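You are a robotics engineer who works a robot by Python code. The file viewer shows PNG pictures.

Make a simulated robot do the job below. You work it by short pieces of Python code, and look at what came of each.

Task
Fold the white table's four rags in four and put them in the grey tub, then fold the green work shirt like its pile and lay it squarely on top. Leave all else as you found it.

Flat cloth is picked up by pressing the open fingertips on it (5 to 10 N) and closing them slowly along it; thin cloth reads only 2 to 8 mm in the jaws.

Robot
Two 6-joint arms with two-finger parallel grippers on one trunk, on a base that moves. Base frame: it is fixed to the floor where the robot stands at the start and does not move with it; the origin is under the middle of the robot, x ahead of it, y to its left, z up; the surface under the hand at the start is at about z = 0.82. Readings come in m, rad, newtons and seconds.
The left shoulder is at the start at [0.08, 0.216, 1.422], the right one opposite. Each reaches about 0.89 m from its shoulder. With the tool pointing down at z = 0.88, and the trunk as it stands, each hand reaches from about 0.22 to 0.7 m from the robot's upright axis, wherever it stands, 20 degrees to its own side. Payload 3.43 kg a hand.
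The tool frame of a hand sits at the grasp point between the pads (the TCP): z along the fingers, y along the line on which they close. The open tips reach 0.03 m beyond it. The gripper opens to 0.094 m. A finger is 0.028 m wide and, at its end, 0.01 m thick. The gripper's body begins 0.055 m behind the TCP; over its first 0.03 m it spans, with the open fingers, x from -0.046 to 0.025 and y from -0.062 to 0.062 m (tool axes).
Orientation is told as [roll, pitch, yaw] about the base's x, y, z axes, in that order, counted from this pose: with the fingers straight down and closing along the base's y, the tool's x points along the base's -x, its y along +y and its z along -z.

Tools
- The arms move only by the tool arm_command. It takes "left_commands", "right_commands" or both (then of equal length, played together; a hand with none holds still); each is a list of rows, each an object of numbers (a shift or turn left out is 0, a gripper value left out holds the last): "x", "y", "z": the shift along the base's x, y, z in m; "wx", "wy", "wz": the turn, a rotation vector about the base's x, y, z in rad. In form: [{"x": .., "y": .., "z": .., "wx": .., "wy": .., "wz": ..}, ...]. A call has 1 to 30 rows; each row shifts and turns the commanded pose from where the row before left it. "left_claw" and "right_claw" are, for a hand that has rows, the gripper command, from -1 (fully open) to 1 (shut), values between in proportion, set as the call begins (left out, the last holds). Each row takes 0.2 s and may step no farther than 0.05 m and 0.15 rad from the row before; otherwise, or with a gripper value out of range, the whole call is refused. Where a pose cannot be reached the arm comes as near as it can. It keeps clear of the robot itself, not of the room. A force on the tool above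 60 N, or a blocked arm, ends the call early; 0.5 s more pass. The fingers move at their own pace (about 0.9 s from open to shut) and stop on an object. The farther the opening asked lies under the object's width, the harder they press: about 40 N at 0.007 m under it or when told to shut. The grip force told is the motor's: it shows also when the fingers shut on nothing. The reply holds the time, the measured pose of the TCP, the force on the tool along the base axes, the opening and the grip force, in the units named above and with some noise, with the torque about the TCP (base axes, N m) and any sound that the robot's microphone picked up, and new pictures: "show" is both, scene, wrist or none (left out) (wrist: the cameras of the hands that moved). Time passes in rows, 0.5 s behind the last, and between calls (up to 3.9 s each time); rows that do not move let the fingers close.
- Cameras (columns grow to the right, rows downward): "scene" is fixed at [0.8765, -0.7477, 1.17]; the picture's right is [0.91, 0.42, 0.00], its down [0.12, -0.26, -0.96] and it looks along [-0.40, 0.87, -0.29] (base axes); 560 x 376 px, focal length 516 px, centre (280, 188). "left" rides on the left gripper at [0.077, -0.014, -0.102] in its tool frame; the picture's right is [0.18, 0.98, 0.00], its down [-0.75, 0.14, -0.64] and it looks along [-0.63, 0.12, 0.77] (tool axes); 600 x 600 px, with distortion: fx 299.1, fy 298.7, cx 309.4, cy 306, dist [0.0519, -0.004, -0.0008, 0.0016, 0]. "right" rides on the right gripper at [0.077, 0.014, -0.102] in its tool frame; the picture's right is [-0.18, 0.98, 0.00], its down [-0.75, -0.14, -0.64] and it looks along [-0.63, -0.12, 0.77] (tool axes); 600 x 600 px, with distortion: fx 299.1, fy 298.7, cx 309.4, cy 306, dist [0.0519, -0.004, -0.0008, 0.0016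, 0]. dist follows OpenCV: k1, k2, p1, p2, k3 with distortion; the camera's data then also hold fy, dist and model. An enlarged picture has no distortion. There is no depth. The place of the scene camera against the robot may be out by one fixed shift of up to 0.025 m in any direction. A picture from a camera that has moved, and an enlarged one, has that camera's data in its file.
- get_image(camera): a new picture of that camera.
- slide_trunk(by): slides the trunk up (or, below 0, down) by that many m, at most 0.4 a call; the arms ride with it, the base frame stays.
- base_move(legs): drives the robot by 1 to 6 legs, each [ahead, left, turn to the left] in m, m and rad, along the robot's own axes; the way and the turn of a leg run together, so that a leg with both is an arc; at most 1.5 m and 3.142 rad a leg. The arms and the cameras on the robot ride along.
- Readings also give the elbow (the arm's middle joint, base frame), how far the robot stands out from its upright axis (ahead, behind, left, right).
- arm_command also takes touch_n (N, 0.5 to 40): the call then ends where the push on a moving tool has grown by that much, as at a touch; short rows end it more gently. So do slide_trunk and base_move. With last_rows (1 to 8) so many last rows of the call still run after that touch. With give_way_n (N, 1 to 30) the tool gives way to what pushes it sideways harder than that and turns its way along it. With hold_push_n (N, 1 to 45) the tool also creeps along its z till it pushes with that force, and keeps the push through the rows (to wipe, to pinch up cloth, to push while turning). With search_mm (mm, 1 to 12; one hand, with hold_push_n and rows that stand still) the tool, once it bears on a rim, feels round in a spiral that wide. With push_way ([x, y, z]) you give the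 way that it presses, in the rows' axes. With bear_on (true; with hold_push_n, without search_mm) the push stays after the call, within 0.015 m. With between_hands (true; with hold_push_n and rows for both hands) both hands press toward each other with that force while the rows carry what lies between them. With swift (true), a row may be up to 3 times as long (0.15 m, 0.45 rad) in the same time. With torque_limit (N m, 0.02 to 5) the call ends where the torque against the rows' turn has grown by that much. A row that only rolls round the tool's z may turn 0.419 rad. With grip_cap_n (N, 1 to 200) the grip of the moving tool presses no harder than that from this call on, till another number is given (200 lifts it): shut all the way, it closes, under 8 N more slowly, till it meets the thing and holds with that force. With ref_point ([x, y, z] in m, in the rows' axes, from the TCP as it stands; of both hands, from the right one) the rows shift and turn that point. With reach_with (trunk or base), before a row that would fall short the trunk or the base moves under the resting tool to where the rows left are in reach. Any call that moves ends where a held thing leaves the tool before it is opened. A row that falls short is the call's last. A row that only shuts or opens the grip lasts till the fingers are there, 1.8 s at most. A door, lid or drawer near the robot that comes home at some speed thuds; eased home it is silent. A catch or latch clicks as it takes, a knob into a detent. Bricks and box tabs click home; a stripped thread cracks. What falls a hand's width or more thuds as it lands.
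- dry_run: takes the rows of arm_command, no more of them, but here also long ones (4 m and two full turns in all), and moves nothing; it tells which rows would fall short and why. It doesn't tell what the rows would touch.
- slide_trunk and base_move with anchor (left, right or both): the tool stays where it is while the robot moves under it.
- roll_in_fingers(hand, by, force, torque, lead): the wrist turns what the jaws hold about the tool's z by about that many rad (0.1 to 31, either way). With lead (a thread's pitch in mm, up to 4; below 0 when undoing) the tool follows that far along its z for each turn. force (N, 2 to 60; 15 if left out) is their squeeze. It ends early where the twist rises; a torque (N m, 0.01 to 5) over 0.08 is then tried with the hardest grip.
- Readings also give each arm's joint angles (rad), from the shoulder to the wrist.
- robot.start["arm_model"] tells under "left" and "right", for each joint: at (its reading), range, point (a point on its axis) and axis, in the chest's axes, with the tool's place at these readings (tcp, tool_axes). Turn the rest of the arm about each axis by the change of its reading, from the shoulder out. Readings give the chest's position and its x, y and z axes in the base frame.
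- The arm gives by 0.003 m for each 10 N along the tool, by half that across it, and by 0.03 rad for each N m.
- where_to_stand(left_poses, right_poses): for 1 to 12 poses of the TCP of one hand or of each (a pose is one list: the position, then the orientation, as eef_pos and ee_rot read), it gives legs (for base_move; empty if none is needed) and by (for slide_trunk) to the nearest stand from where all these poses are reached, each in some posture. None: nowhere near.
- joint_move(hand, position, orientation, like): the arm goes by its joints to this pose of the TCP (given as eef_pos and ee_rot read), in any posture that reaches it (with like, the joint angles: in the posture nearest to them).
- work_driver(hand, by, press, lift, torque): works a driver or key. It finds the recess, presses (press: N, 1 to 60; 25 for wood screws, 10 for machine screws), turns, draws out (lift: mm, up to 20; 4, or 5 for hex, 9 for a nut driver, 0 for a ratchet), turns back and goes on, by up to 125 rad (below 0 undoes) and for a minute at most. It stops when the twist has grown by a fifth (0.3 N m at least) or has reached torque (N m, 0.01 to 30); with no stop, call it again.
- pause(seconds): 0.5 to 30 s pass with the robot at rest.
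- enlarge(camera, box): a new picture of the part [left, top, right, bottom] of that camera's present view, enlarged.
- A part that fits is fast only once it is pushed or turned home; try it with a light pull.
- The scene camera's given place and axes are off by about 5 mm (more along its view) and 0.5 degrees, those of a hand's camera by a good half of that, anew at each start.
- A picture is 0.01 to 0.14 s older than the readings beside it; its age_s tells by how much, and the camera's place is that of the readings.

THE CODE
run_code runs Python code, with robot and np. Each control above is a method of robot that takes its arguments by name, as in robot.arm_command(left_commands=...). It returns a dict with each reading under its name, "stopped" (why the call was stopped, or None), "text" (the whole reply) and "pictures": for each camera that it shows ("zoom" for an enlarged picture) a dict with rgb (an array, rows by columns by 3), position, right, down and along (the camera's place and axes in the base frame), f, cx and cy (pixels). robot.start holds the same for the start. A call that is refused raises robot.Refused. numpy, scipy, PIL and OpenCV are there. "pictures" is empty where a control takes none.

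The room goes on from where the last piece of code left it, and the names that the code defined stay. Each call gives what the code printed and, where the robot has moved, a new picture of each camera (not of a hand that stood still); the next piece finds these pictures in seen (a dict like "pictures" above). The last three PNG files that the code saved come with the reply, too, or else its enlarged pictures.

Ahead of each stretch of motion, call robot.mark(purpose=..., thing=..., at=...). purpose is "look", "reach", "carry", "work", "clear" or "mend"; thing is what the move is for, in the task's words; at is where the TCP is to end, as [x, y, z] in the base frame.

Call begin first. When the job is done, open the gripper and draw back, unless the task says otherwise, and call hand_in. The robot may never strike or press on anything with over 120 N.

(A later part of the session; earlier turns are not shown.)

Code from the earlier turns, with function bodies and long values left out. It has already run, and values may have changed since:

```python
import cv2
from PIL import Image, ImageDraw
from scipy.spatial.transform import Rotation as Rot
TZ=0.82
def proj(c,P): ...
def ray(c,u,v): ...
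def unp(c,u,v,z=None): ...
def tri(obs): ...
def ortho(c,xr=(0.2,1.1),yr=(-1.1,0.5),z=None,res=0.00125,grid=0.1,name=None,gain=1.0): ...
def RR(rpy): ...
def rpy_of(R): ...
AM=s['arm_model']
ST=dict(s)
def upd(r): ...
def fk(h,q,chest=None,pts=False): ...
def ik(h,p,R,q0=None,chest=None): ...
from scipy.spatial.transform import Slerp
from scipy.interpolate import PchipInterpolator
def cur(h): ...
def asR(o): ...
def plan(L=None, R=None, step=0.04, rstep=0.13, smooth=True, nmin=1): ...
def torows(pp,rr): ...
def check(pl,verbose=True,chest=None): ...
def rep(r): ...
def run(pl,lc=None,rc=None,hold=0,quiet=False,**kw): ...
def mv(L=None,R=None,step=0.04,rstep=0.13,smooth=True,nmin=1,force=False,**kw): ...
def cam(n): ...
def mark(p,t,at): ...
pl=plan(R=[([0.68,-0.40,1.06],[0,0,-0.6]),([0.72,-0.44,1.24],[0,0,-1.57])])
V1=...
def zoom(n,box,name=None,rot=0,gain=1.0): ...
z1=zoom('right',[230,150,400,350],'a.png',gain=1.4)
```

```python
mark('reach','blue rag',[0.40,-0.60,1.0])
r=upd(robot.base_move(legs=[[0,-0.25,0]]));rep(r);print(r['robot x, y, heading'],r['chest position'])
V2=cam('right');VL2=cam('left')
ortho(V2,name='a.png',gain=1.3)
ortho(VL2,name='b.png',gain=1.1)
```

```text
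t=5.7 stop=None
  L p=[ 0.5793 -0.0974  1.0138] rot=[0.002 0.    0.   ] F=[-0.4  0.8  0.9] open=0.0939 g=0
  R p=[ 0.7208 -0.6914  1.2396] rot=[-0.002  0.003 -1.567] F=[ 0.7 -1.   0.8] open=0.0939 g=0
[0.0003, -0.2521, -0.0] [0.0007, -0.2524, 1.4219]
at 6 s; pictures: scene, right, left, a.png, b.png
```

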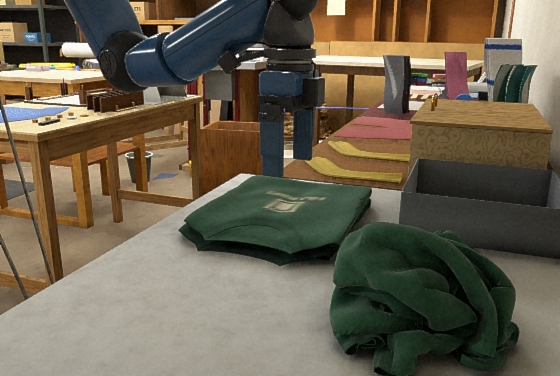

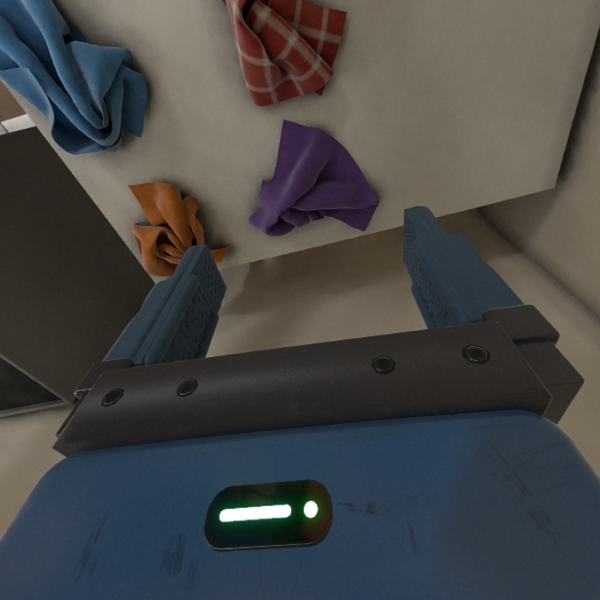

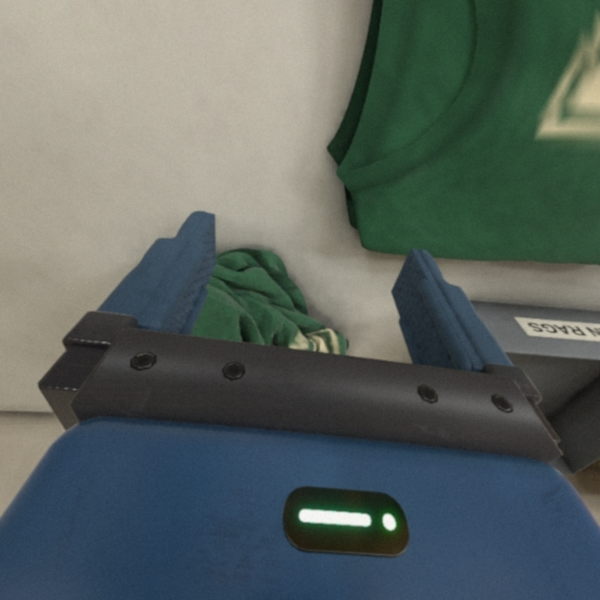

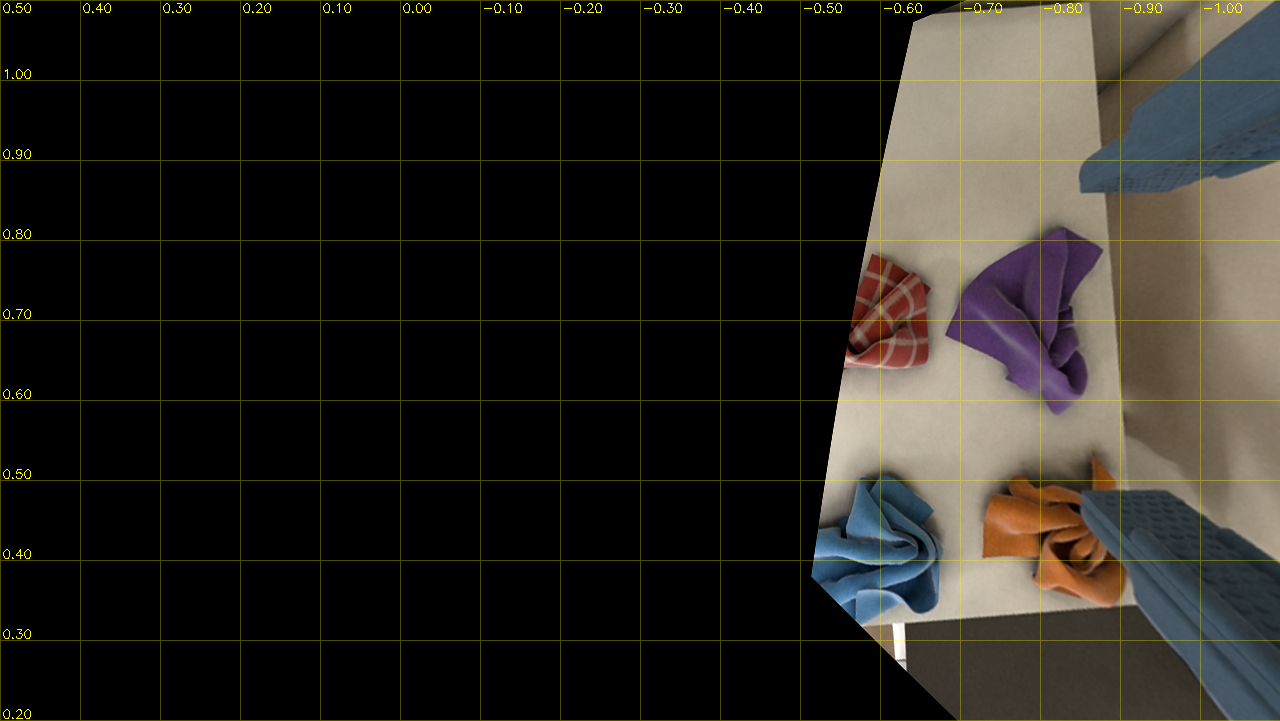

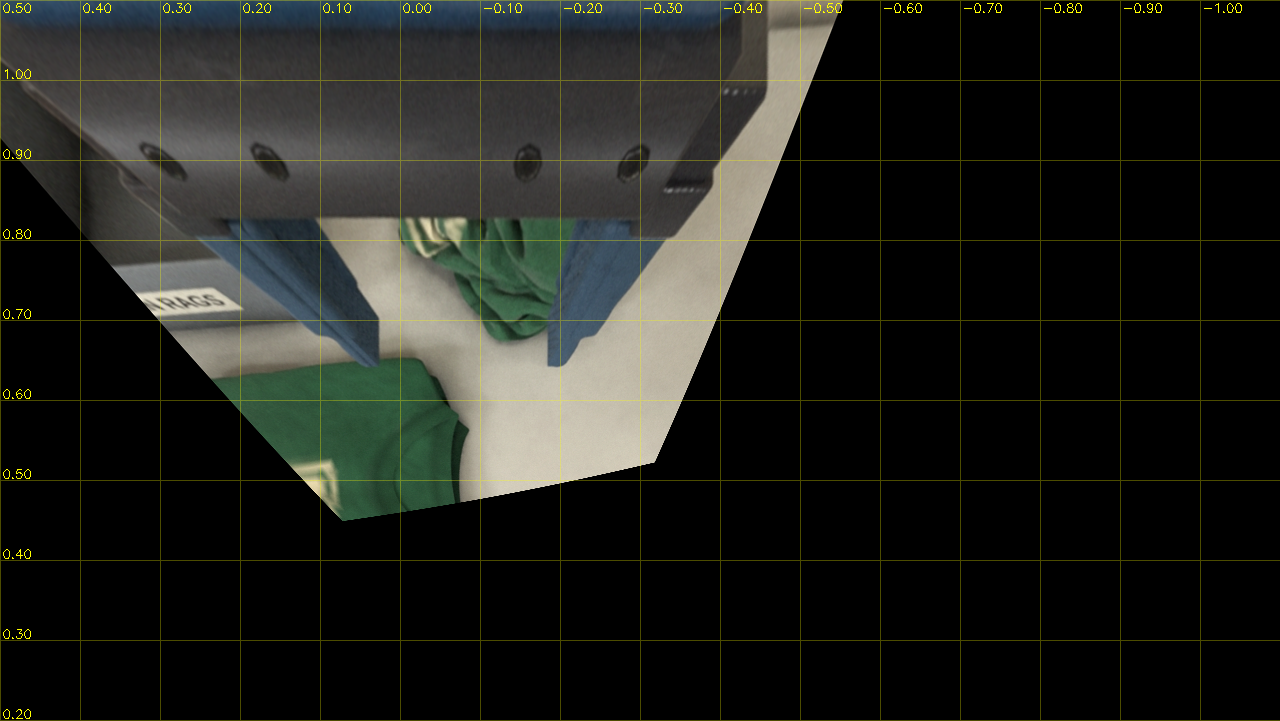

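```python
def zortho(n,xr,yr,z=None,res=0.0005,name='a.png',gain=1.3,grid=0.05,ret=False):
    # sharp top-down map of a small area from an enlarged picture
    z=TZ if z is None else z
    c=cam(n);H,W=c['rgb'].shape[:2]
    G=np.array([[x,y,z] for x in np.linspace(*xr,5) for y in np.linspace(*yr,5)]);uv=proj(c,G)
    uv=uv[~np.isnan(uv[:,0])]
    b=[max(0,uv[:,0].min()),max(0,uv[:,1].min()),min(W,uv[:,0].max()),min(H,uv[:,1].max())]
    base=ortho(c,xr,yr,z,res,grid,None,gain)
    # tiles
    nx=max(1,int(np.ceil((b[2]-b[0])/200)));ny=max(1,int(np.ceil((b[3]-b[1])/200)))
    xs=np.linspace(b[0],b[2],nx+1);ys=np.linspace(b[1],b[3],ny+1)
    X=np.arange(xr[1],xr[0],-res);Y=np.arange(yr[1],yr[0],-res);YY,XX=np.meshgrid(Y,X)
    G=np.stack([XX,YY,np.full_like(XX,z)],-1);U=proj(c,G)
    raw=ortho(c,xr,yr,z,res,0,None,1.0).astype(float)
    out=raw.copy()
    for i in range(nx):
        for j in range(ny):
            try: zc=zoom(n,[max(0,xs[i]-6),max(0,ys[j]-6),min(W,xs[i+1]+6),min(H,ys[j+1]+6)])
            except Exception as e: continue
            o=ortho(zc,xr,yr,z,res,0,None,1.0).astype(float);uz=proj(zc,G)
            m=(U[...,0]>=xs[i])&(U[...,0]<=xs[i+1])&(U[...,1]>=ys[j])&(U[...,1]<=ys[j+1])&(uz[...,0]>1)&(uz[...,1]>1)&(uz[...,0]<zc['rgb'].shape[1]-2)&(uz[...,1]<zc['rgb'].shape[0]-2)
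            if m.sum()>10: out[m]=o[m]*(raw[m].mean(0)/np.maximum(o[m].mean(0),1))
    im=np.clip(out*gain,0,255).astype(np.uint8);clean=im.copy()
    ov=im.copy()
    gx=np.arange(np.ceil(xr[0]/grid-1e-6)*grid,xr[1]+1e-6,grid);gy=np.arange(np.ceil(yr[0]/grid-1e-6)*grid,yr[1]+1e-6,grid)
    for x in gx: r=int(round((xr[1]-x)/res));cv2.line(ov,(0,r),(im.shape[1],r),(255,255,0),1)
    for y in gy: q=int(round((yr[1]-y)/res));cv2.line(ov,(q,0),(q,im.shape[0]),(255,255,0),1)
    im=cv2.addWeighted(im,0.72,ov,0.28,0)
    for x in gx: r=int(round((xr[1]-x)/res));cv2.putText(im,'%.2f'%x,(2,r-2),0,0.42,(255,255,0),1)
    for y in gy: q=int(round((yr[1]-y)/res));cv2.putText(im,'%.2f'%y,(q+2,12),0,0.42,(255,255,0),1)
    Image.fromarray(im).save(name)
    global LO;LO=dict(c=c,xr=xr,yr=yr,z=z,res=res,im=clean)
    return LO
def opt(o,u,v): return np.array([o['xr'][1]-v*o['res'],o['yr'][1]-u*o['res'],o['z']])
def oray(o,u,v): return (o['c'],*proj(o['c'],opt(o,u,v)))
mv(R=[([0.58,-0.64,1.06],[0,-0.1,-0.7]),([0.39,-0.60,0.98],[0,-0.05,0])])
O1=zortho('right',(0.28,0.56),(-0.74,-0.44),res=0.0004)
```

```text
right rows 13 worst 0.0045 m 0.031 rad at 11 max joint step 0.27 q [ 0.42 -0.03  0.    2.11  0.02 -2.01 -0.41]
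Traceback (most recent call last):
  File "code8", line 37, in <module>
    mv(R=[([0.58,-0.64,1.06],[0,-0.1,-0.7]),([0.39,-0.60,0.98],[0,-0.05,0])])
    ~~^^^^^^^^^^^^^^^^^^^^^^^^^^^^^^^^^^^^^^^^^^^^^^^^^^^^^^^^^^^^^^^^^^^^^^^
  File "code4", line 64, in mv
    check(pl);raise Exception('not reachable')
              ^^^^^^^^^^^^^^^^^^^^^^^^^^^^^^^^
Exception: not reachable
at 6 s; pictures: none, as the robot has not moved
```

```python
mv(R=[([0.58,-0.64,1.06],[0,-0.1,-0.7]),([0.40,-0.60,0.97],[0,-0.1,0])])
O1=zortho('right',(0.28,0.56),(-0.74,-0.44),res=0.0004)
```

```text
right rows 13 worst 0.0052 m 0.019 rad at 5 max joint step 0.27 q [ 0.42 -0.02  0.    2.08  0.04 -1.96 -0.4 ]
Traceback (most recent call last):
  File "code9", line 2, in <module>
    mv(R=[([0.58,-0.64,1.06],[0,-0.1,-0.7]),([0.40,-0.60,0.97],[0,-0.1,0])])
    ~~^^^^^^^^^^^^^^^^^^^^^^^^^^^^^^^^^^^^^^^^^^^^^^^^^^^^^^^^^^^^^^^^^^^^^^
  File "code4", line 64, in mv
    check(pl);raise Exception('not reachable')
              ^^^^^^^^^^^^^^^^^^^^^^^^^^^^^^^^
Exception: not reachable
at 6 s; pictures: none, as the robot has not moved
```

```python
def shoulder(h,chest=None):
    C=np.array(ST['chest axes']).T;c=np.array(ST['chest position'] if chest is None else chest)
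    return C@np.array(AM[h]['point'][1])+c
def lean(h,p,a):
    d=p-shoulder(h);d[2]=0;d/=np.linalg.norm(d)
    return Rot.from_rotvec(np.cross([0,0,-1],d)*a)   # fingers tip outward
def autolean(pl,rstep=0.145):
    out={}
    for h,(pp,rr) in pl.items():
        q=np.array(ST[h+'_joint angles']);A=np.zeros(len(pp))
        for i in range(1,len(pp)):
            for a in np.arange(0,1.3,0.04):
                q2,e,er=ik(h,pp[i],(lean(h,pp[i],a)*rr[i]).as_matrix(),q)
                if e<0.0007 and er<0.006 and abs(q2[5])<1.995: break
            else: a=0
            A[i]=a;q=q2
        B=A.copy()
        for i in range(1,len(pp)): B[i]=max(A[j]-0.06*abs(i-j) for j in range(len(pp)))
        B=np.maximum(B,0);B[0]=0
        out[h]=(pp,Rot.from_matrix(np.array([(lean(h,pp[i],B[i])*rr[i]).as_matrix() for i in range(len(pp))])))
    return out
def mkplan(L=None,R=None,step=0.04,rstep=0.13,smooth=True,nmin=1,al=True):
    while True:
        pl=plan(L,R,step,rstep,smooth,nmin)
        if al: pl=autolean(pl)
        m=max((rr[1:]*rr[:-1].inv()).magnitude().max() for pp,rr in pl.values())
        if m<max(0.149,rstep*1.1): return pl
        nmin=len(next(iter(pl.values()))[0])-1+2
        if nmin>80: raise Exception('no plan')
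def mv(L=None,R=None,step=0.04,rstep=0.13,smooth=True,nmin=1,force=False,al=True,**kw):
    pl=mkplan(L,R,step,rstep,smooth,nmin,al)
    if not force and not check(pl,False):
        check(pl);raise Exception('not reachable')
    return run(pl,**kw)
mv(R=[([0.58,-0.64,1.06],[0,0,-0.7]),([0.39,-0.60,0.97],[0,0,0])])
O1=zortho('right',(0.28,0.56),(-0.74,-0.44),res=0.0004)
```

```text
t=8.8 stop=None
  L p=[ 0.5784 -0.0956  1.0142] rot=[ 0.    -0.002  0.002] F=[-0.4  1.   1. ] open=0.0939 g=0
  R p=[ 0.3887 -0.598   0.9714] rot=[-0.03  -0.079 -0.002] F=[ 0.4 -1.6  1.3] open=0.0939 g=0
  right joints allow a turn about the tool's z of: [3.316, -2.443]
at 9 s; pictures: scene, right, a.png
```

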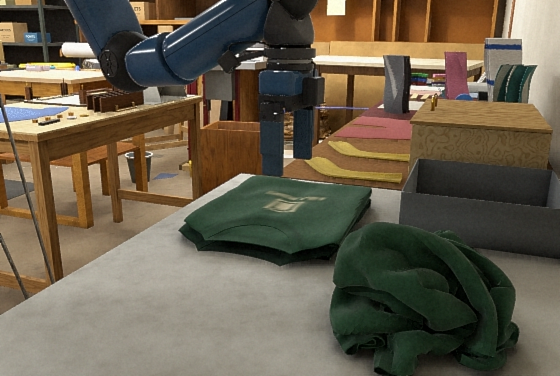

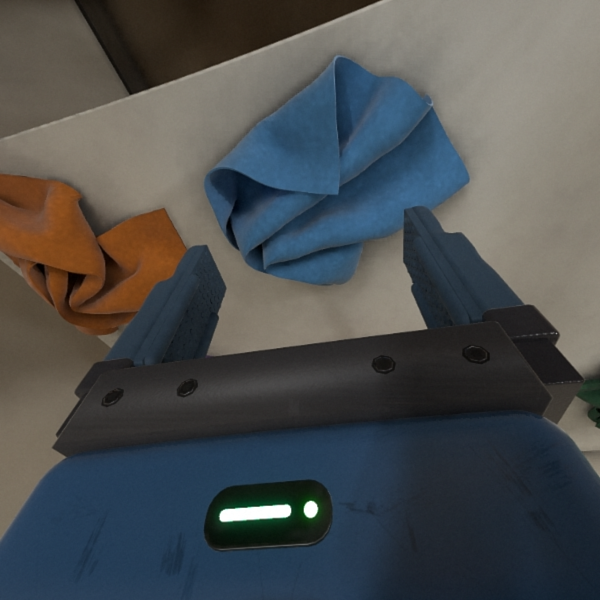

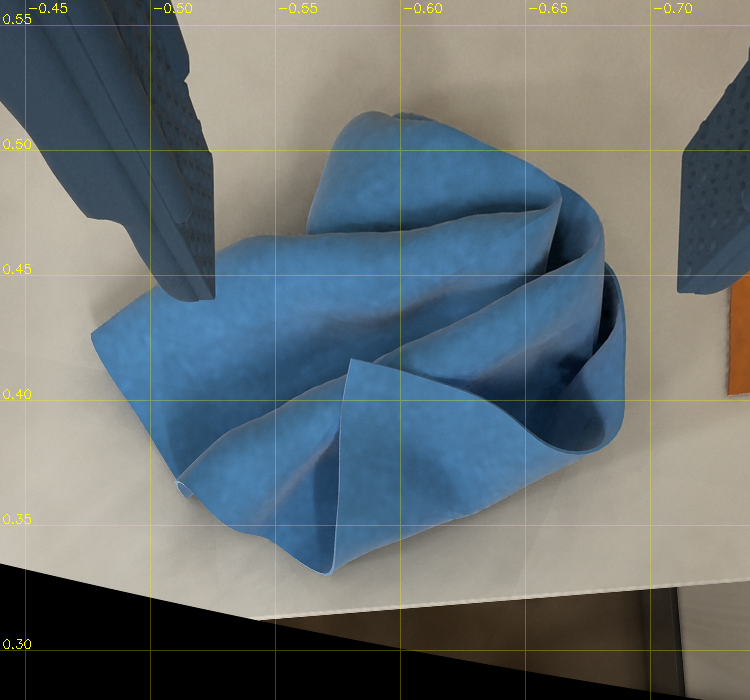

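```python
def claw(w): return float(np.clip(1-2*w/0.094,-1,1))
mv(R=[([0.385,-0.592,0.935],[0,0,1.85])],rc=claw(0.05),rstep=0.145)
O2=zortho('right',(0.28,0.56),(-0.70,-0.40),res=0.0004)
```

```text
t=12.0 stop=None
  L p=[ 0.5791 -0.0958  1.0137] rot=[ 0.    -0.002  0.002] F=[-0.4  2.2  1.5] open=0.0939 g=0
  R p=[ 0.386  -0.5917  0.9342] rot=[0.002 0.007 1.852] F=[-0.9  0.3  0.5] open=0.0496 g=0
  right joints allow a turn about the tool's z of: [5.236, -0.698]
at 12 s; pictures: scene, right, a.png
```

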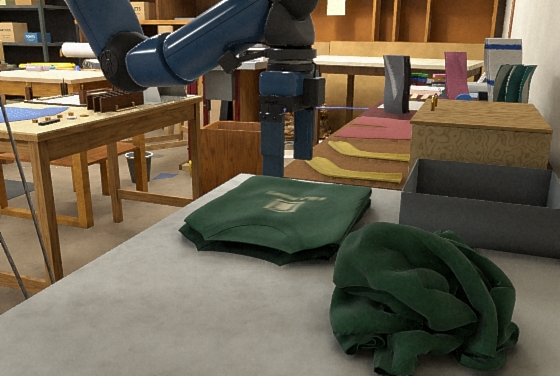

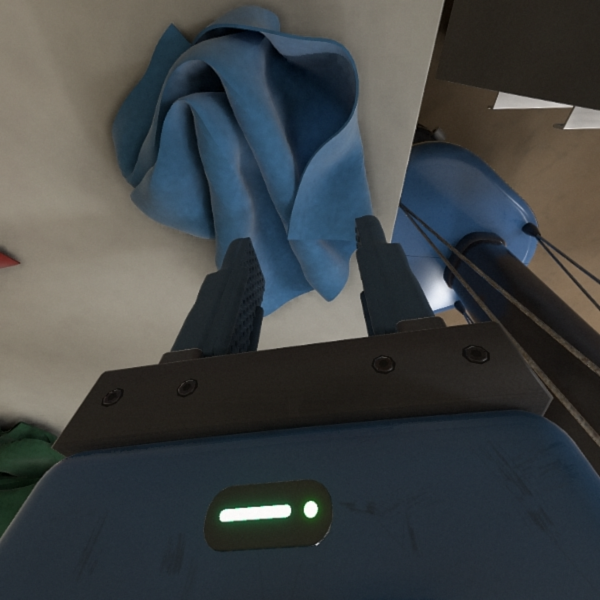

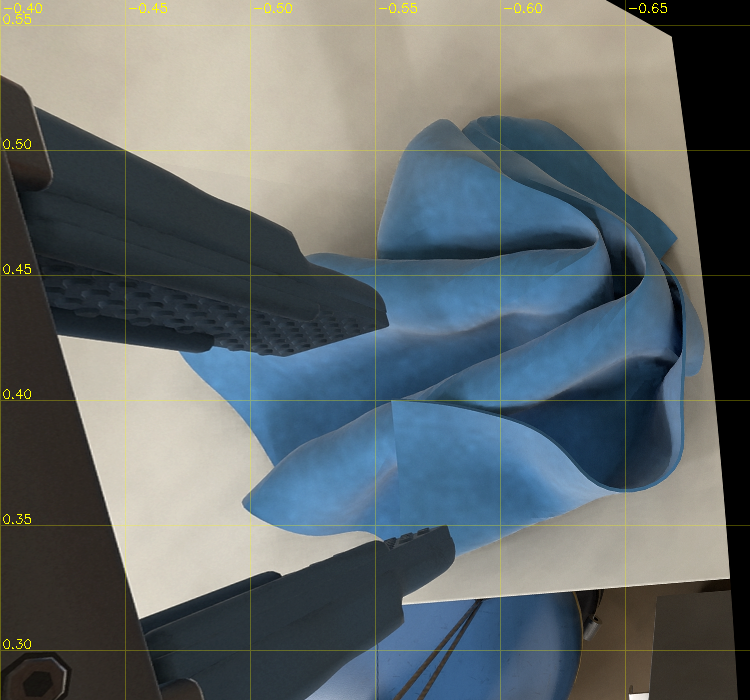

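```python
def t2(*a):
    p,e=tri([oray(*x) for x in a]);print(p.round(4),np.round(e,4));return p
t2((O1,351,359),(O2,391,401))
t2((O1,178,484),(O2,243,503))
t2((O1,560,195),(O2,597,238))
t2((O1,585,453),(O2,630,491))
t2((O1,372,112),(O2,443,120))
t2((O1,603,255),(O2,646,275))
```

```text
[ 0.3976 -0.5795  0.8633] [0.0011 0.0011]
[ 0.3616 -0.5167  0.8432] [0.0014 0.0014]
[ 0.4475 -0.6463  0.8695] [0.0013 0.0013]
[ 0.3678 -0.6565  0.8613] [0.0022 0.0022]
[ 0.4988 -0.5872  0.8413] [0.0016 0.0016]
[ 0.4364 -0.6626  0.8601] [0.0039 0.0039]
at 12 s; pictures: none, as the robot has not moved
```

```python
mark('reach','blue rag',[0.384,-0.592,0.877])
mv(R=[([0.384,-0.592,0.877],[0,0,1.85])],step=0.02)
def grip(lc=None,rc=None,n=4,**kw):
    a={}
    if lc is not None: a['left_commands']=[{'x':0.}]*n;a['left_claw']=lc
    if rc is not None: a['right_commands']=[{'x':0.}]*n;a['right_claw']=rc
    r=upd(robot.arm_command(**a,**kw));rep(r);return r
zoom('right',[200,150,420,370],'a.png',gain=1.5)
grip(rc=1)
zoom('right',[200,150,420,370],'b.png',gain=1.5)
mark('work','blue rag',[0.40,-0.58,0.94])
mv(R=[([0.40,-0.58,0.94],[0,0,1.8])],step=0.025)
zoom('right',[150,100,470,420],'c.png',gain=1.5)
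```

```text
t=13.2 stop=None
  L p=[ 0.5791 -0.0958  1.0137] rot=[ 0.    -0.002  0.002] F=[-0.6  2.1  1.5] open=0.0939 g=0
  R p=[ 0.3837 -0.5926  0.8771] rot=[-0.003 -0.005  1.852] F=[-0.2  0.2  2.5] open=0.0496 g=0
  right joints allow a turn about the tool's z of: [5.236, -0.698]
t=15.5 stop=None
  L p=[ 0.5791 -0.0958  1.0137] rot=[ 0.    -0.002  0.002] F=[-0.8  2.2  1.5] open=0.0939 g=0
  R p=[ 0.3838 -0.5919  0.8771] rot=[-0.002  0.     1.852] F=[-0.6 -0.9  2.1] open=0.0062 g=31
  right joints allow a turn about the tool's z of: [5.236, -0.698]
t=16.7 stop=None
  L p=[ 0.5792 -0.0958  1.0136] rot=[0.    0.    0.002] F=[-0.6  2.3  1.7] open=0.0939 g=0
  R p=[ 0.3997 -0.5803  0.9403] rot=[ 0.005 -0.002  1.799] F=[-1.  -1.4  0. ] open=0.0062 g=31
  right joints allow a turn about the tool's z of: [5.061, -0.873]
at 17 s; pictures: scene, right, a.png, b.png, c.png
```

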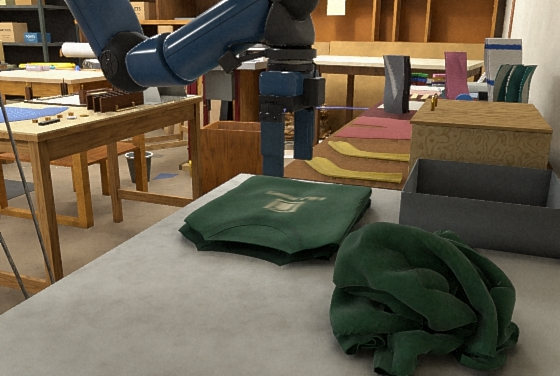

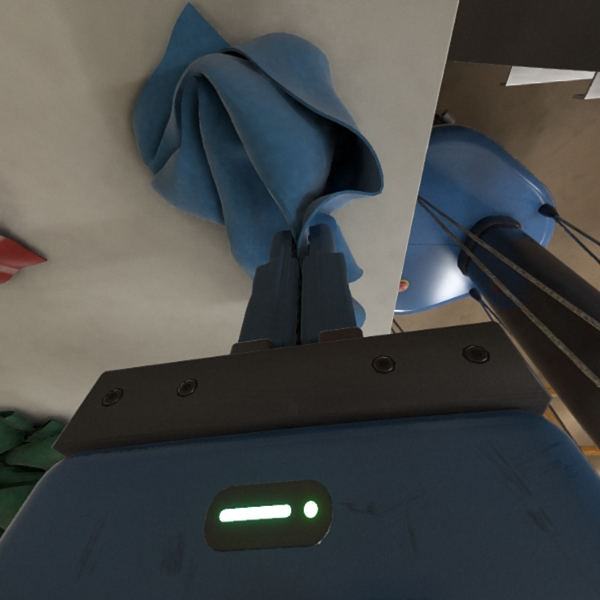

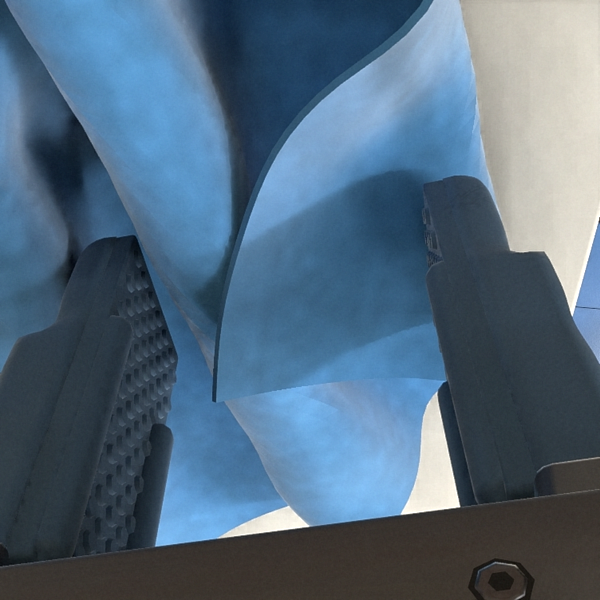

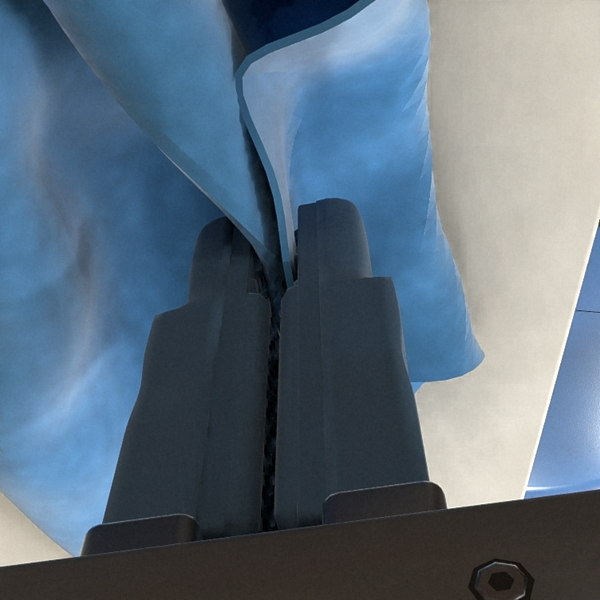

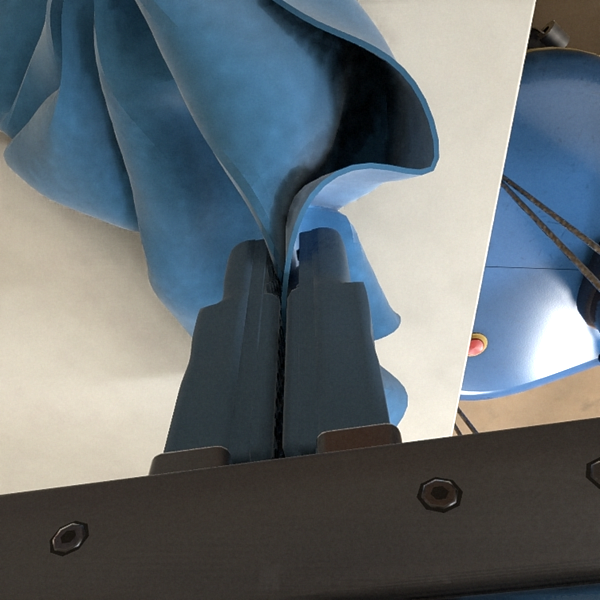

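```python
mark('work','blue rag',[0.55,-0.38,1.15])
mv(R=[([0.47,-0.52,1.06],[0,0,1.7]),([0.55,-0.38,1.15],[0,0,1.57])])
zoom('scene',[0,0,330,376],'a.png',gain=1.3)
```

```text
t=21.9 stop=None
  L p=[ 0.5794 -0.0954  1.0135] rot=[0.    0.    0.002] F=[0.4 2.6 1.9] open=0.0939 g=0
  R p=[ 0.5504 -0.38    1.1499] rot=[-0.517 -0.092  1.593] F=[-1.6  0.6 -0.7] open=0.0063 g=31
  right joints allow a turn about the tool's z of: [4.363, -1.571]
at 22 s; pictures: scene, right, a.png
```

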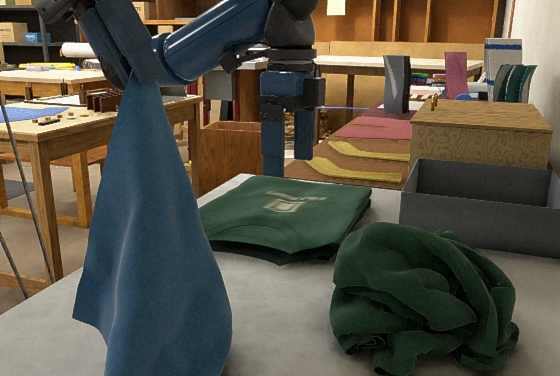

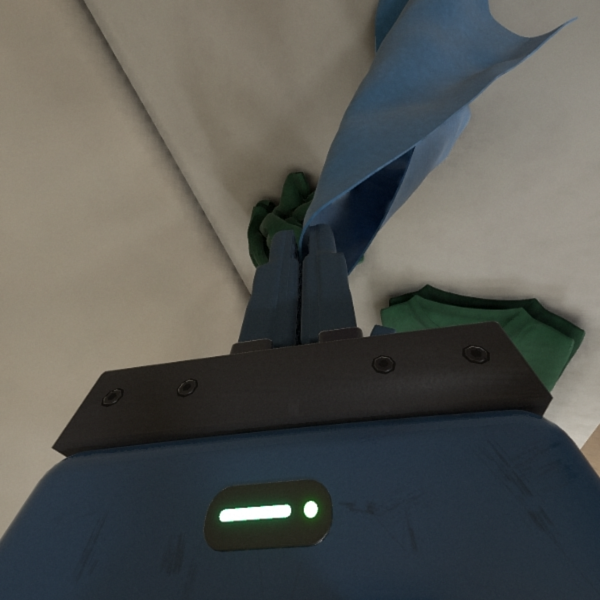

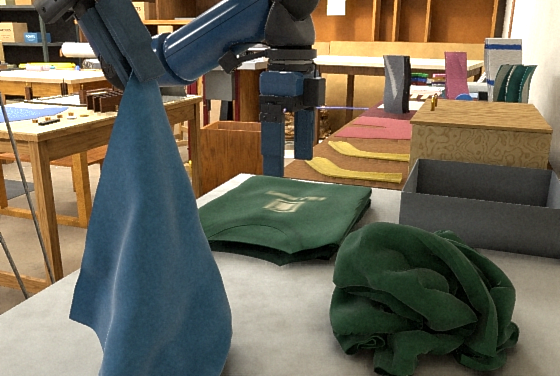

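```python
cs=cam('scene');cr=cam('right')
print(tri([(cs,72,317),(cr,577,18)]))
print(tri([(cs,104,338),(cr,495,22)]))
print(proj(cs,cur('right')[0]+cur('right')[1][:,2]*0.03),proj(cr,cur('right')[0]+cur('right')[1][:,2]*0.03),cur('right')[0]+cur('right')[1][:,2]*0.03)
za=zoom('right',[280,0,600,300],'a.png',gain=1.5)
zb=zoom('scene',[40,20,260,168],'b.png',gain=1.5)
zc=zoom('scene',[30,200,290,376],'c.png',gain=1.5)
```

```text
(array([ 0.47759863, -0.40847746,  0.8836868 ]), [0.002397271745888737, 0.0023972717458886003])
(array([ 0.52715238, -0.41559457,  0.87637497]), [0.0020522418910697664, 0.002052241891069772])
[137.77471423  84.64466379] [309.33891871 256.82421975] [ 0.56517138 -0.37727548  1.12393111]
at 26 s; pictures: a.png, b.png, c.png
```

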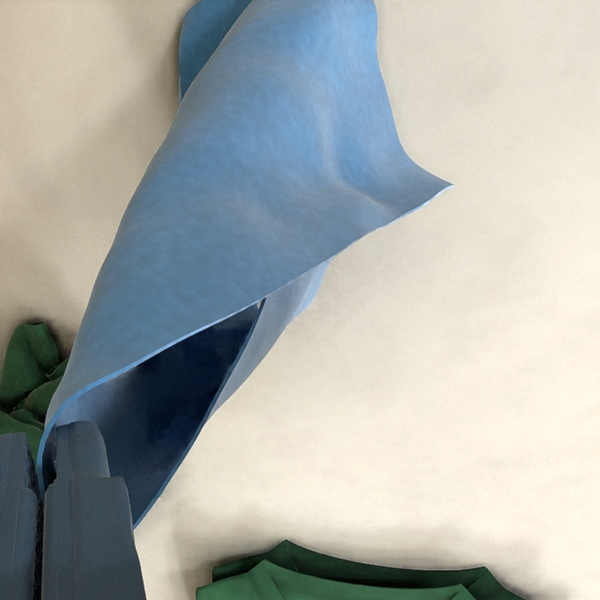

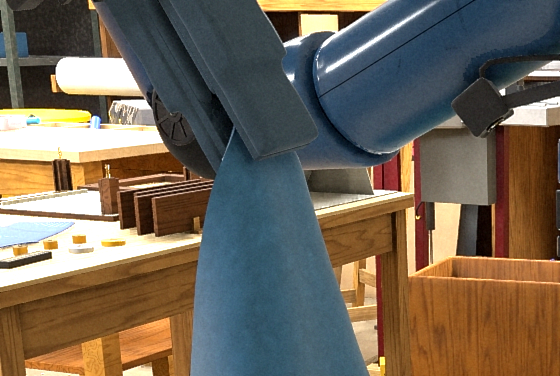

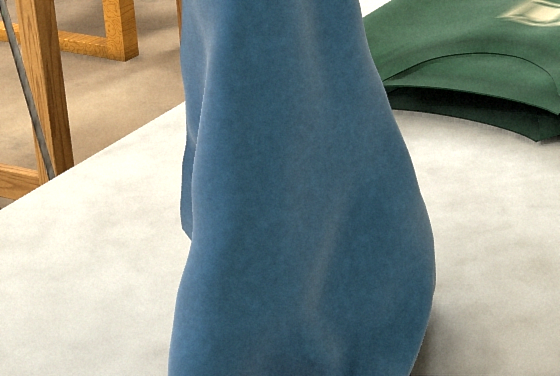

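```python
def save(c,name,scale=1,gain=1.0,rot=0):
    im=Image.fromarray(np.clip(c['rgb']*gain,0,255).astype(np.uint8))
    if scale!=1: im=im.resize((int(im.width*scale),int(im.height*scale)),Image.LANCZOS)
    im.rotate(rot,expand=True).save(name)
r=robot.get_image(camera='scene');print(r['text']);cs=r['pictures']['scene'];cr=cam('right')
save(cs,'a.png',2,1.3);save(cr,'b.png',1.5,1.4)
zc=zoom('right',[240,170,400,330],'c.png',gain=2)
```

```text
taken
at 32 s; pictures: a.png, b.png, c.png
```

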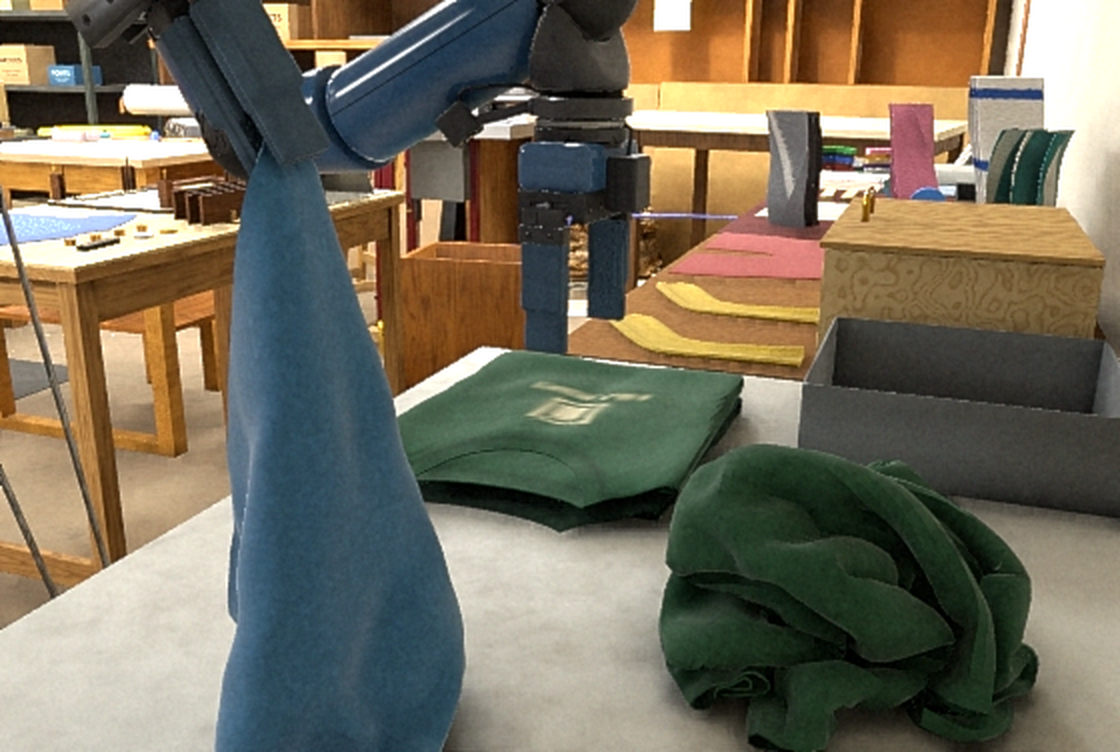

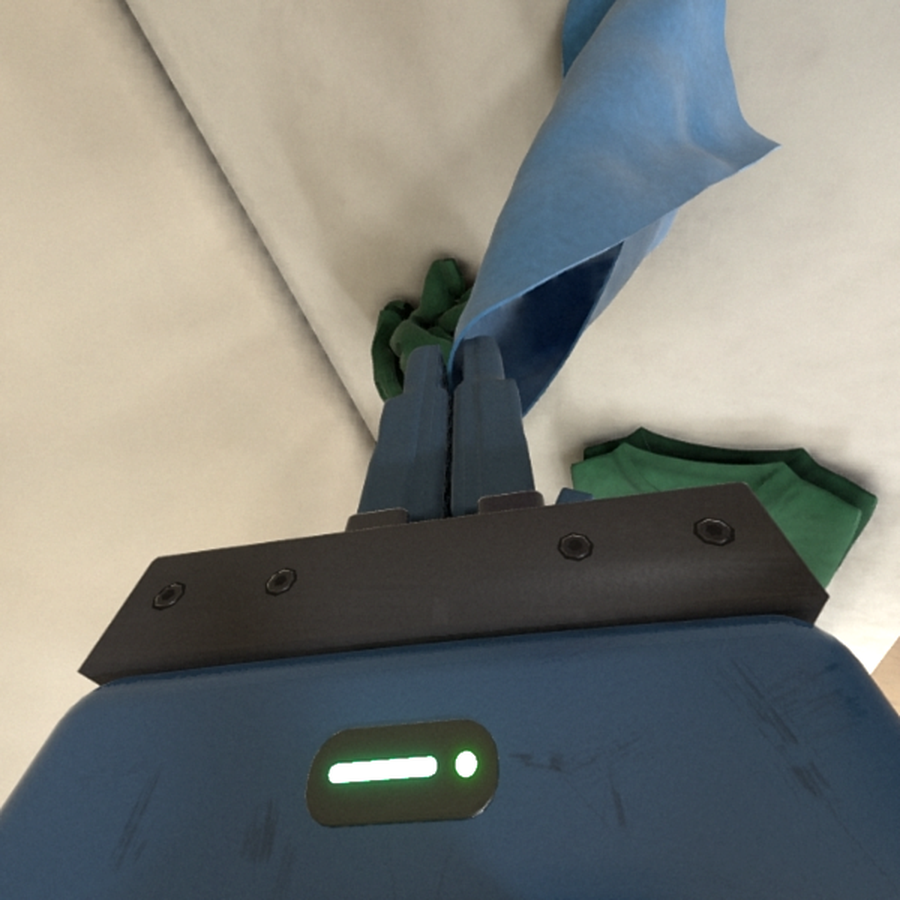

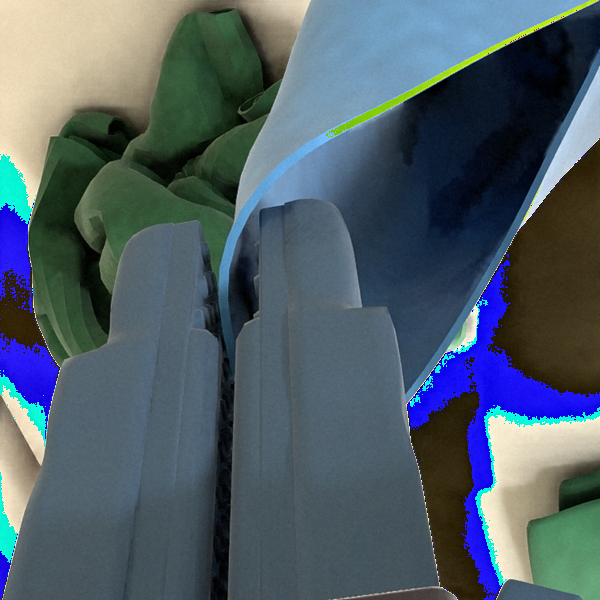

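```python
def zoom(n,box,name=None,rot=0,gain=1.0):
    r=robot.enlarge(camera=n,box=[int(b) for b in box]);c=r['pictures']['zoom']
    if name:
        im=np.clip(c['rgb']*float(gain),0,255).astype(np.uint8);Image.fromarray(im).rotate(rot,expand=True).save(name)
    return c
def tip(h,d=0.03): p,R=cur(h);return p+R[:,2]*d
def onsphere(c,u,v,ctr,rad):
    d=ray(c,u,v);o=c['position']-ctr;b=d@o;t=-b+np.sqrt(b*b-o@o+rad*rad);return c['position']+t*d
C2=onsphere(cr,519,97,tip('right'),0.257);print(C2,proj(cs,C2))
oL=[0,-0.95,-0.7];RL=RR(oL);pre=C2-RL[:,2]*0.13+[0,0,0.0];print(pre)
mark('reach','blue rag',C2)
mv(L=[([0.47,-0.15,1.0],[0,-0.5,-0.4]),(pre,oL)],lc=claw(0.05))
cl=cam('left');cr=cam('right');save(cl,'a.png',1.5,1.2,180);save(cr,'b.png',1.5,1.4)
```

```text
[ 0.49768374 -0.36663211  0.87617894] [113.38962785 309.54148102]
[ 0.41680626 -0.29850994  0.95179775]
t=34.1 stop=None
  L p=[ 0.4159 -0.2991  0.9522] rot=[ 0.002 -0.953 -0.698] F=[-2.6  3.3 -2.4] open=0.0497 g=0
  R p=[ 0.5504 -0.3809  1.1497] rot=[-0.517 -0.092  1.593] F=[-0.9  0.5 -0.5] open=0.0063 g=32
  left joints allow a turn about the tool's z of: [2.793, -2.967]
at 34 s; pictures: scene, left, a.png, b.png
```

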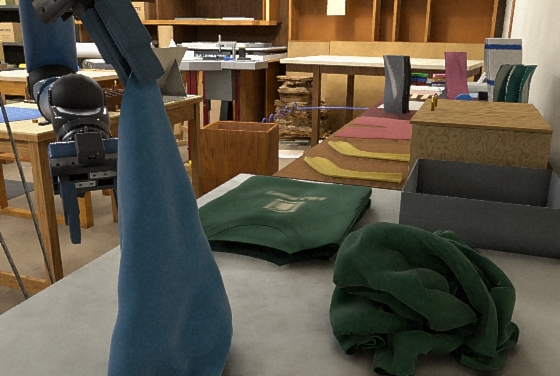

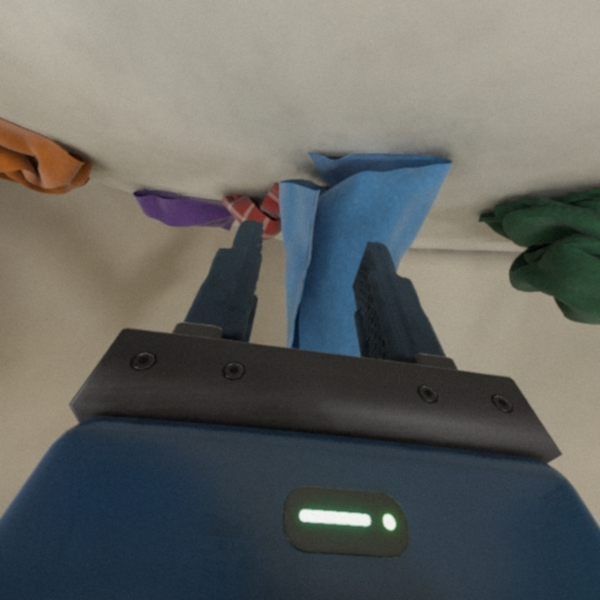

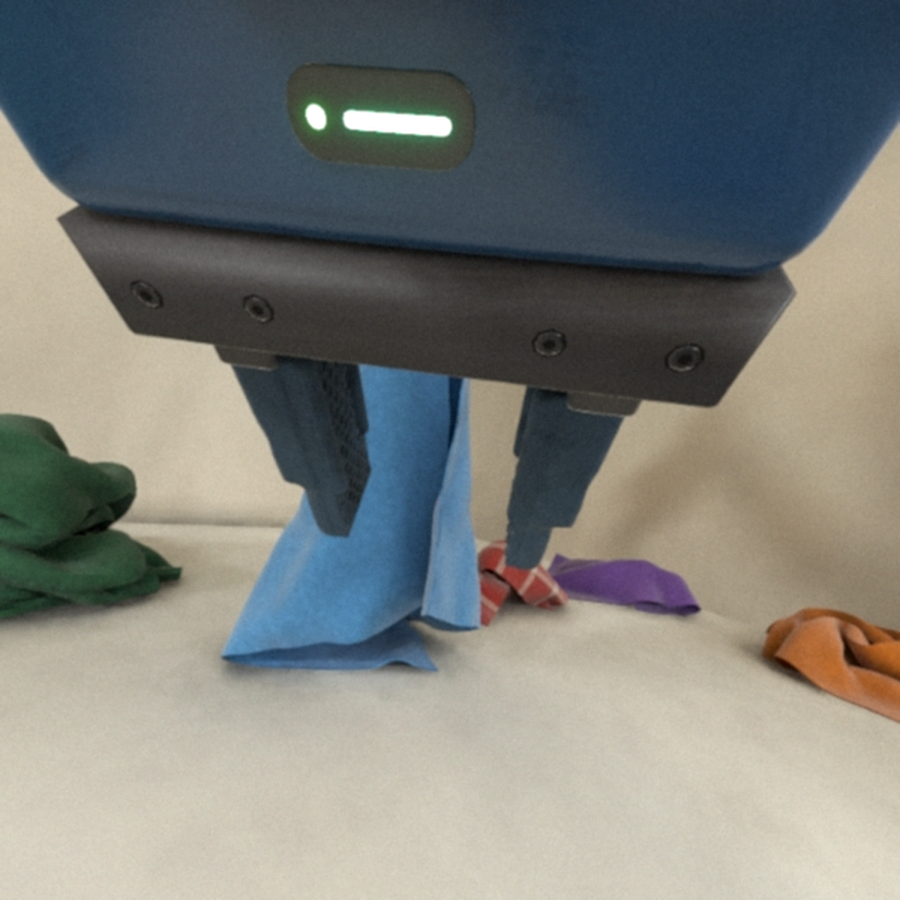

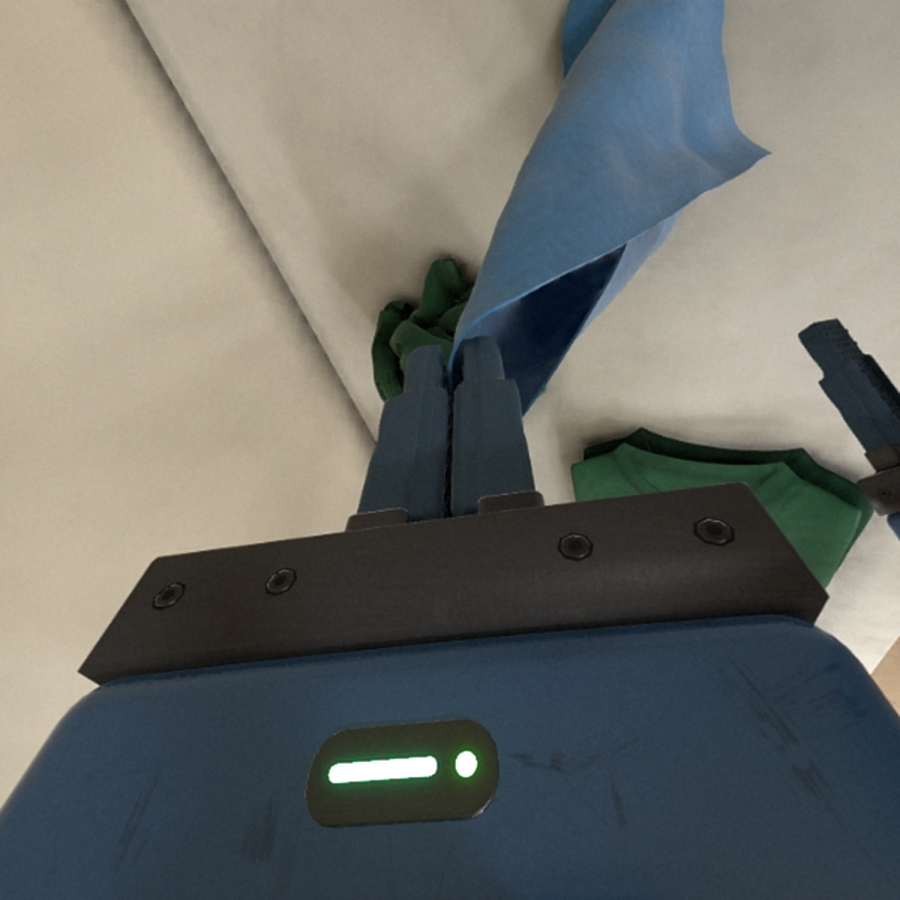

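```python
za=zoom('left',[240,130,480,370],'a.png',gain=1.2)
zb=zoom('right',[360,0,560,200],'b.png',gain=1.3)
print(tri([(cl,319,190),(cr,513,102)]))
print(tri([(cl,281,182),(cr,488,72)]))
print(unp(cl,309,153),unp(cl,451,162))
```

```text
(array([ 0.50165847, -0.36254118,  0.87500266]), [0.0008909354028875929, 0.0008909354028875817])
(array([ 0.51540629, -0.39518316,  0.86835889]), [0.01326049628147813, 0.013260496281477926])
[ 0.55378841 -0.4156983   0.82      ] [ 0.60516766 -0.2953184   0.82      ]
at 38 s; pictures: a.png, b.png
```

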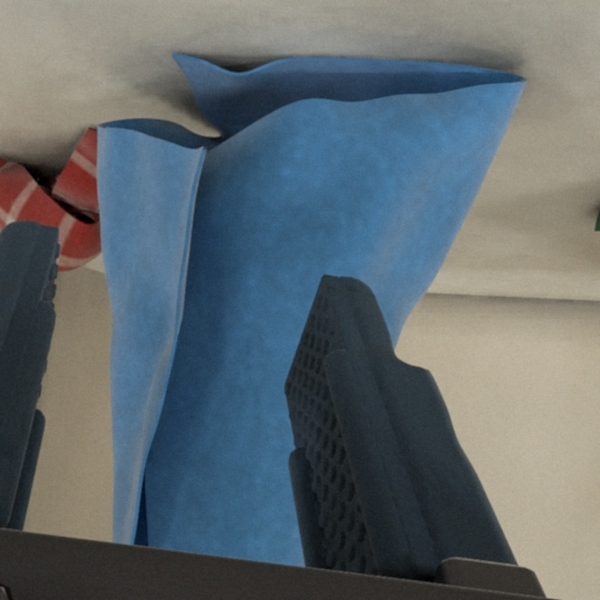

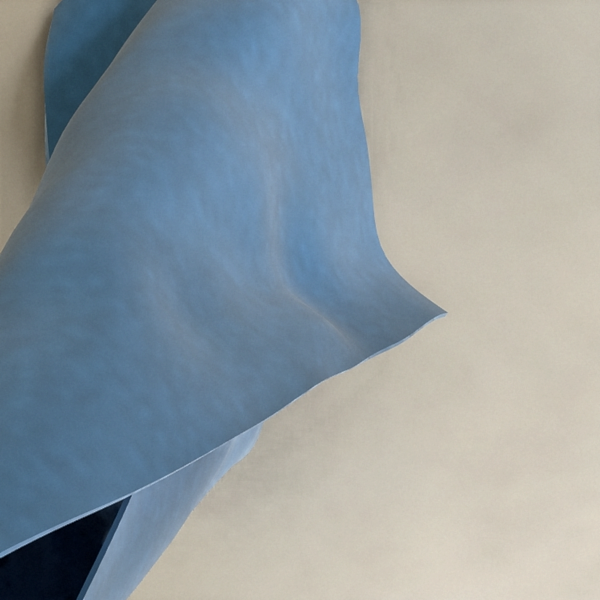

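```python
oL=[0,-1.0,-1.0];RL=RR(oL);G=np.array([0.507,-0.376,0.888])-RL[:,2]*0.02
mark('reach','blue rag',G)
mv(L=[(G-RL[:,2]*0.045,oL),(G,oL)],lc=claw(0.04),step=0.025)
za=zoom('left',[220,160,420,360],'a.png',gain=1.3)
zb=zoom('right',[400,0,600,200],'b.png',gain=1.3)
```

```text
t=40.0 stop=None
  L p=[ 0.4989 -0.3625  0.8989] rot=[ 0.004 -0.998 -1.005] F=[-1.2  3.8 -2.7] open=0.0398 g=0
  R p=[ 0.5507 -0.381   1.1495] rot=[-0.517 -0.092  1.593] F=[-1.   0.5 -0.1] open=0.0063 g=31
  left joints allow a turn about the tool's z of: [2.094, -3.84]
at 40 s; pictures: scene, left, a.png, b.png
```

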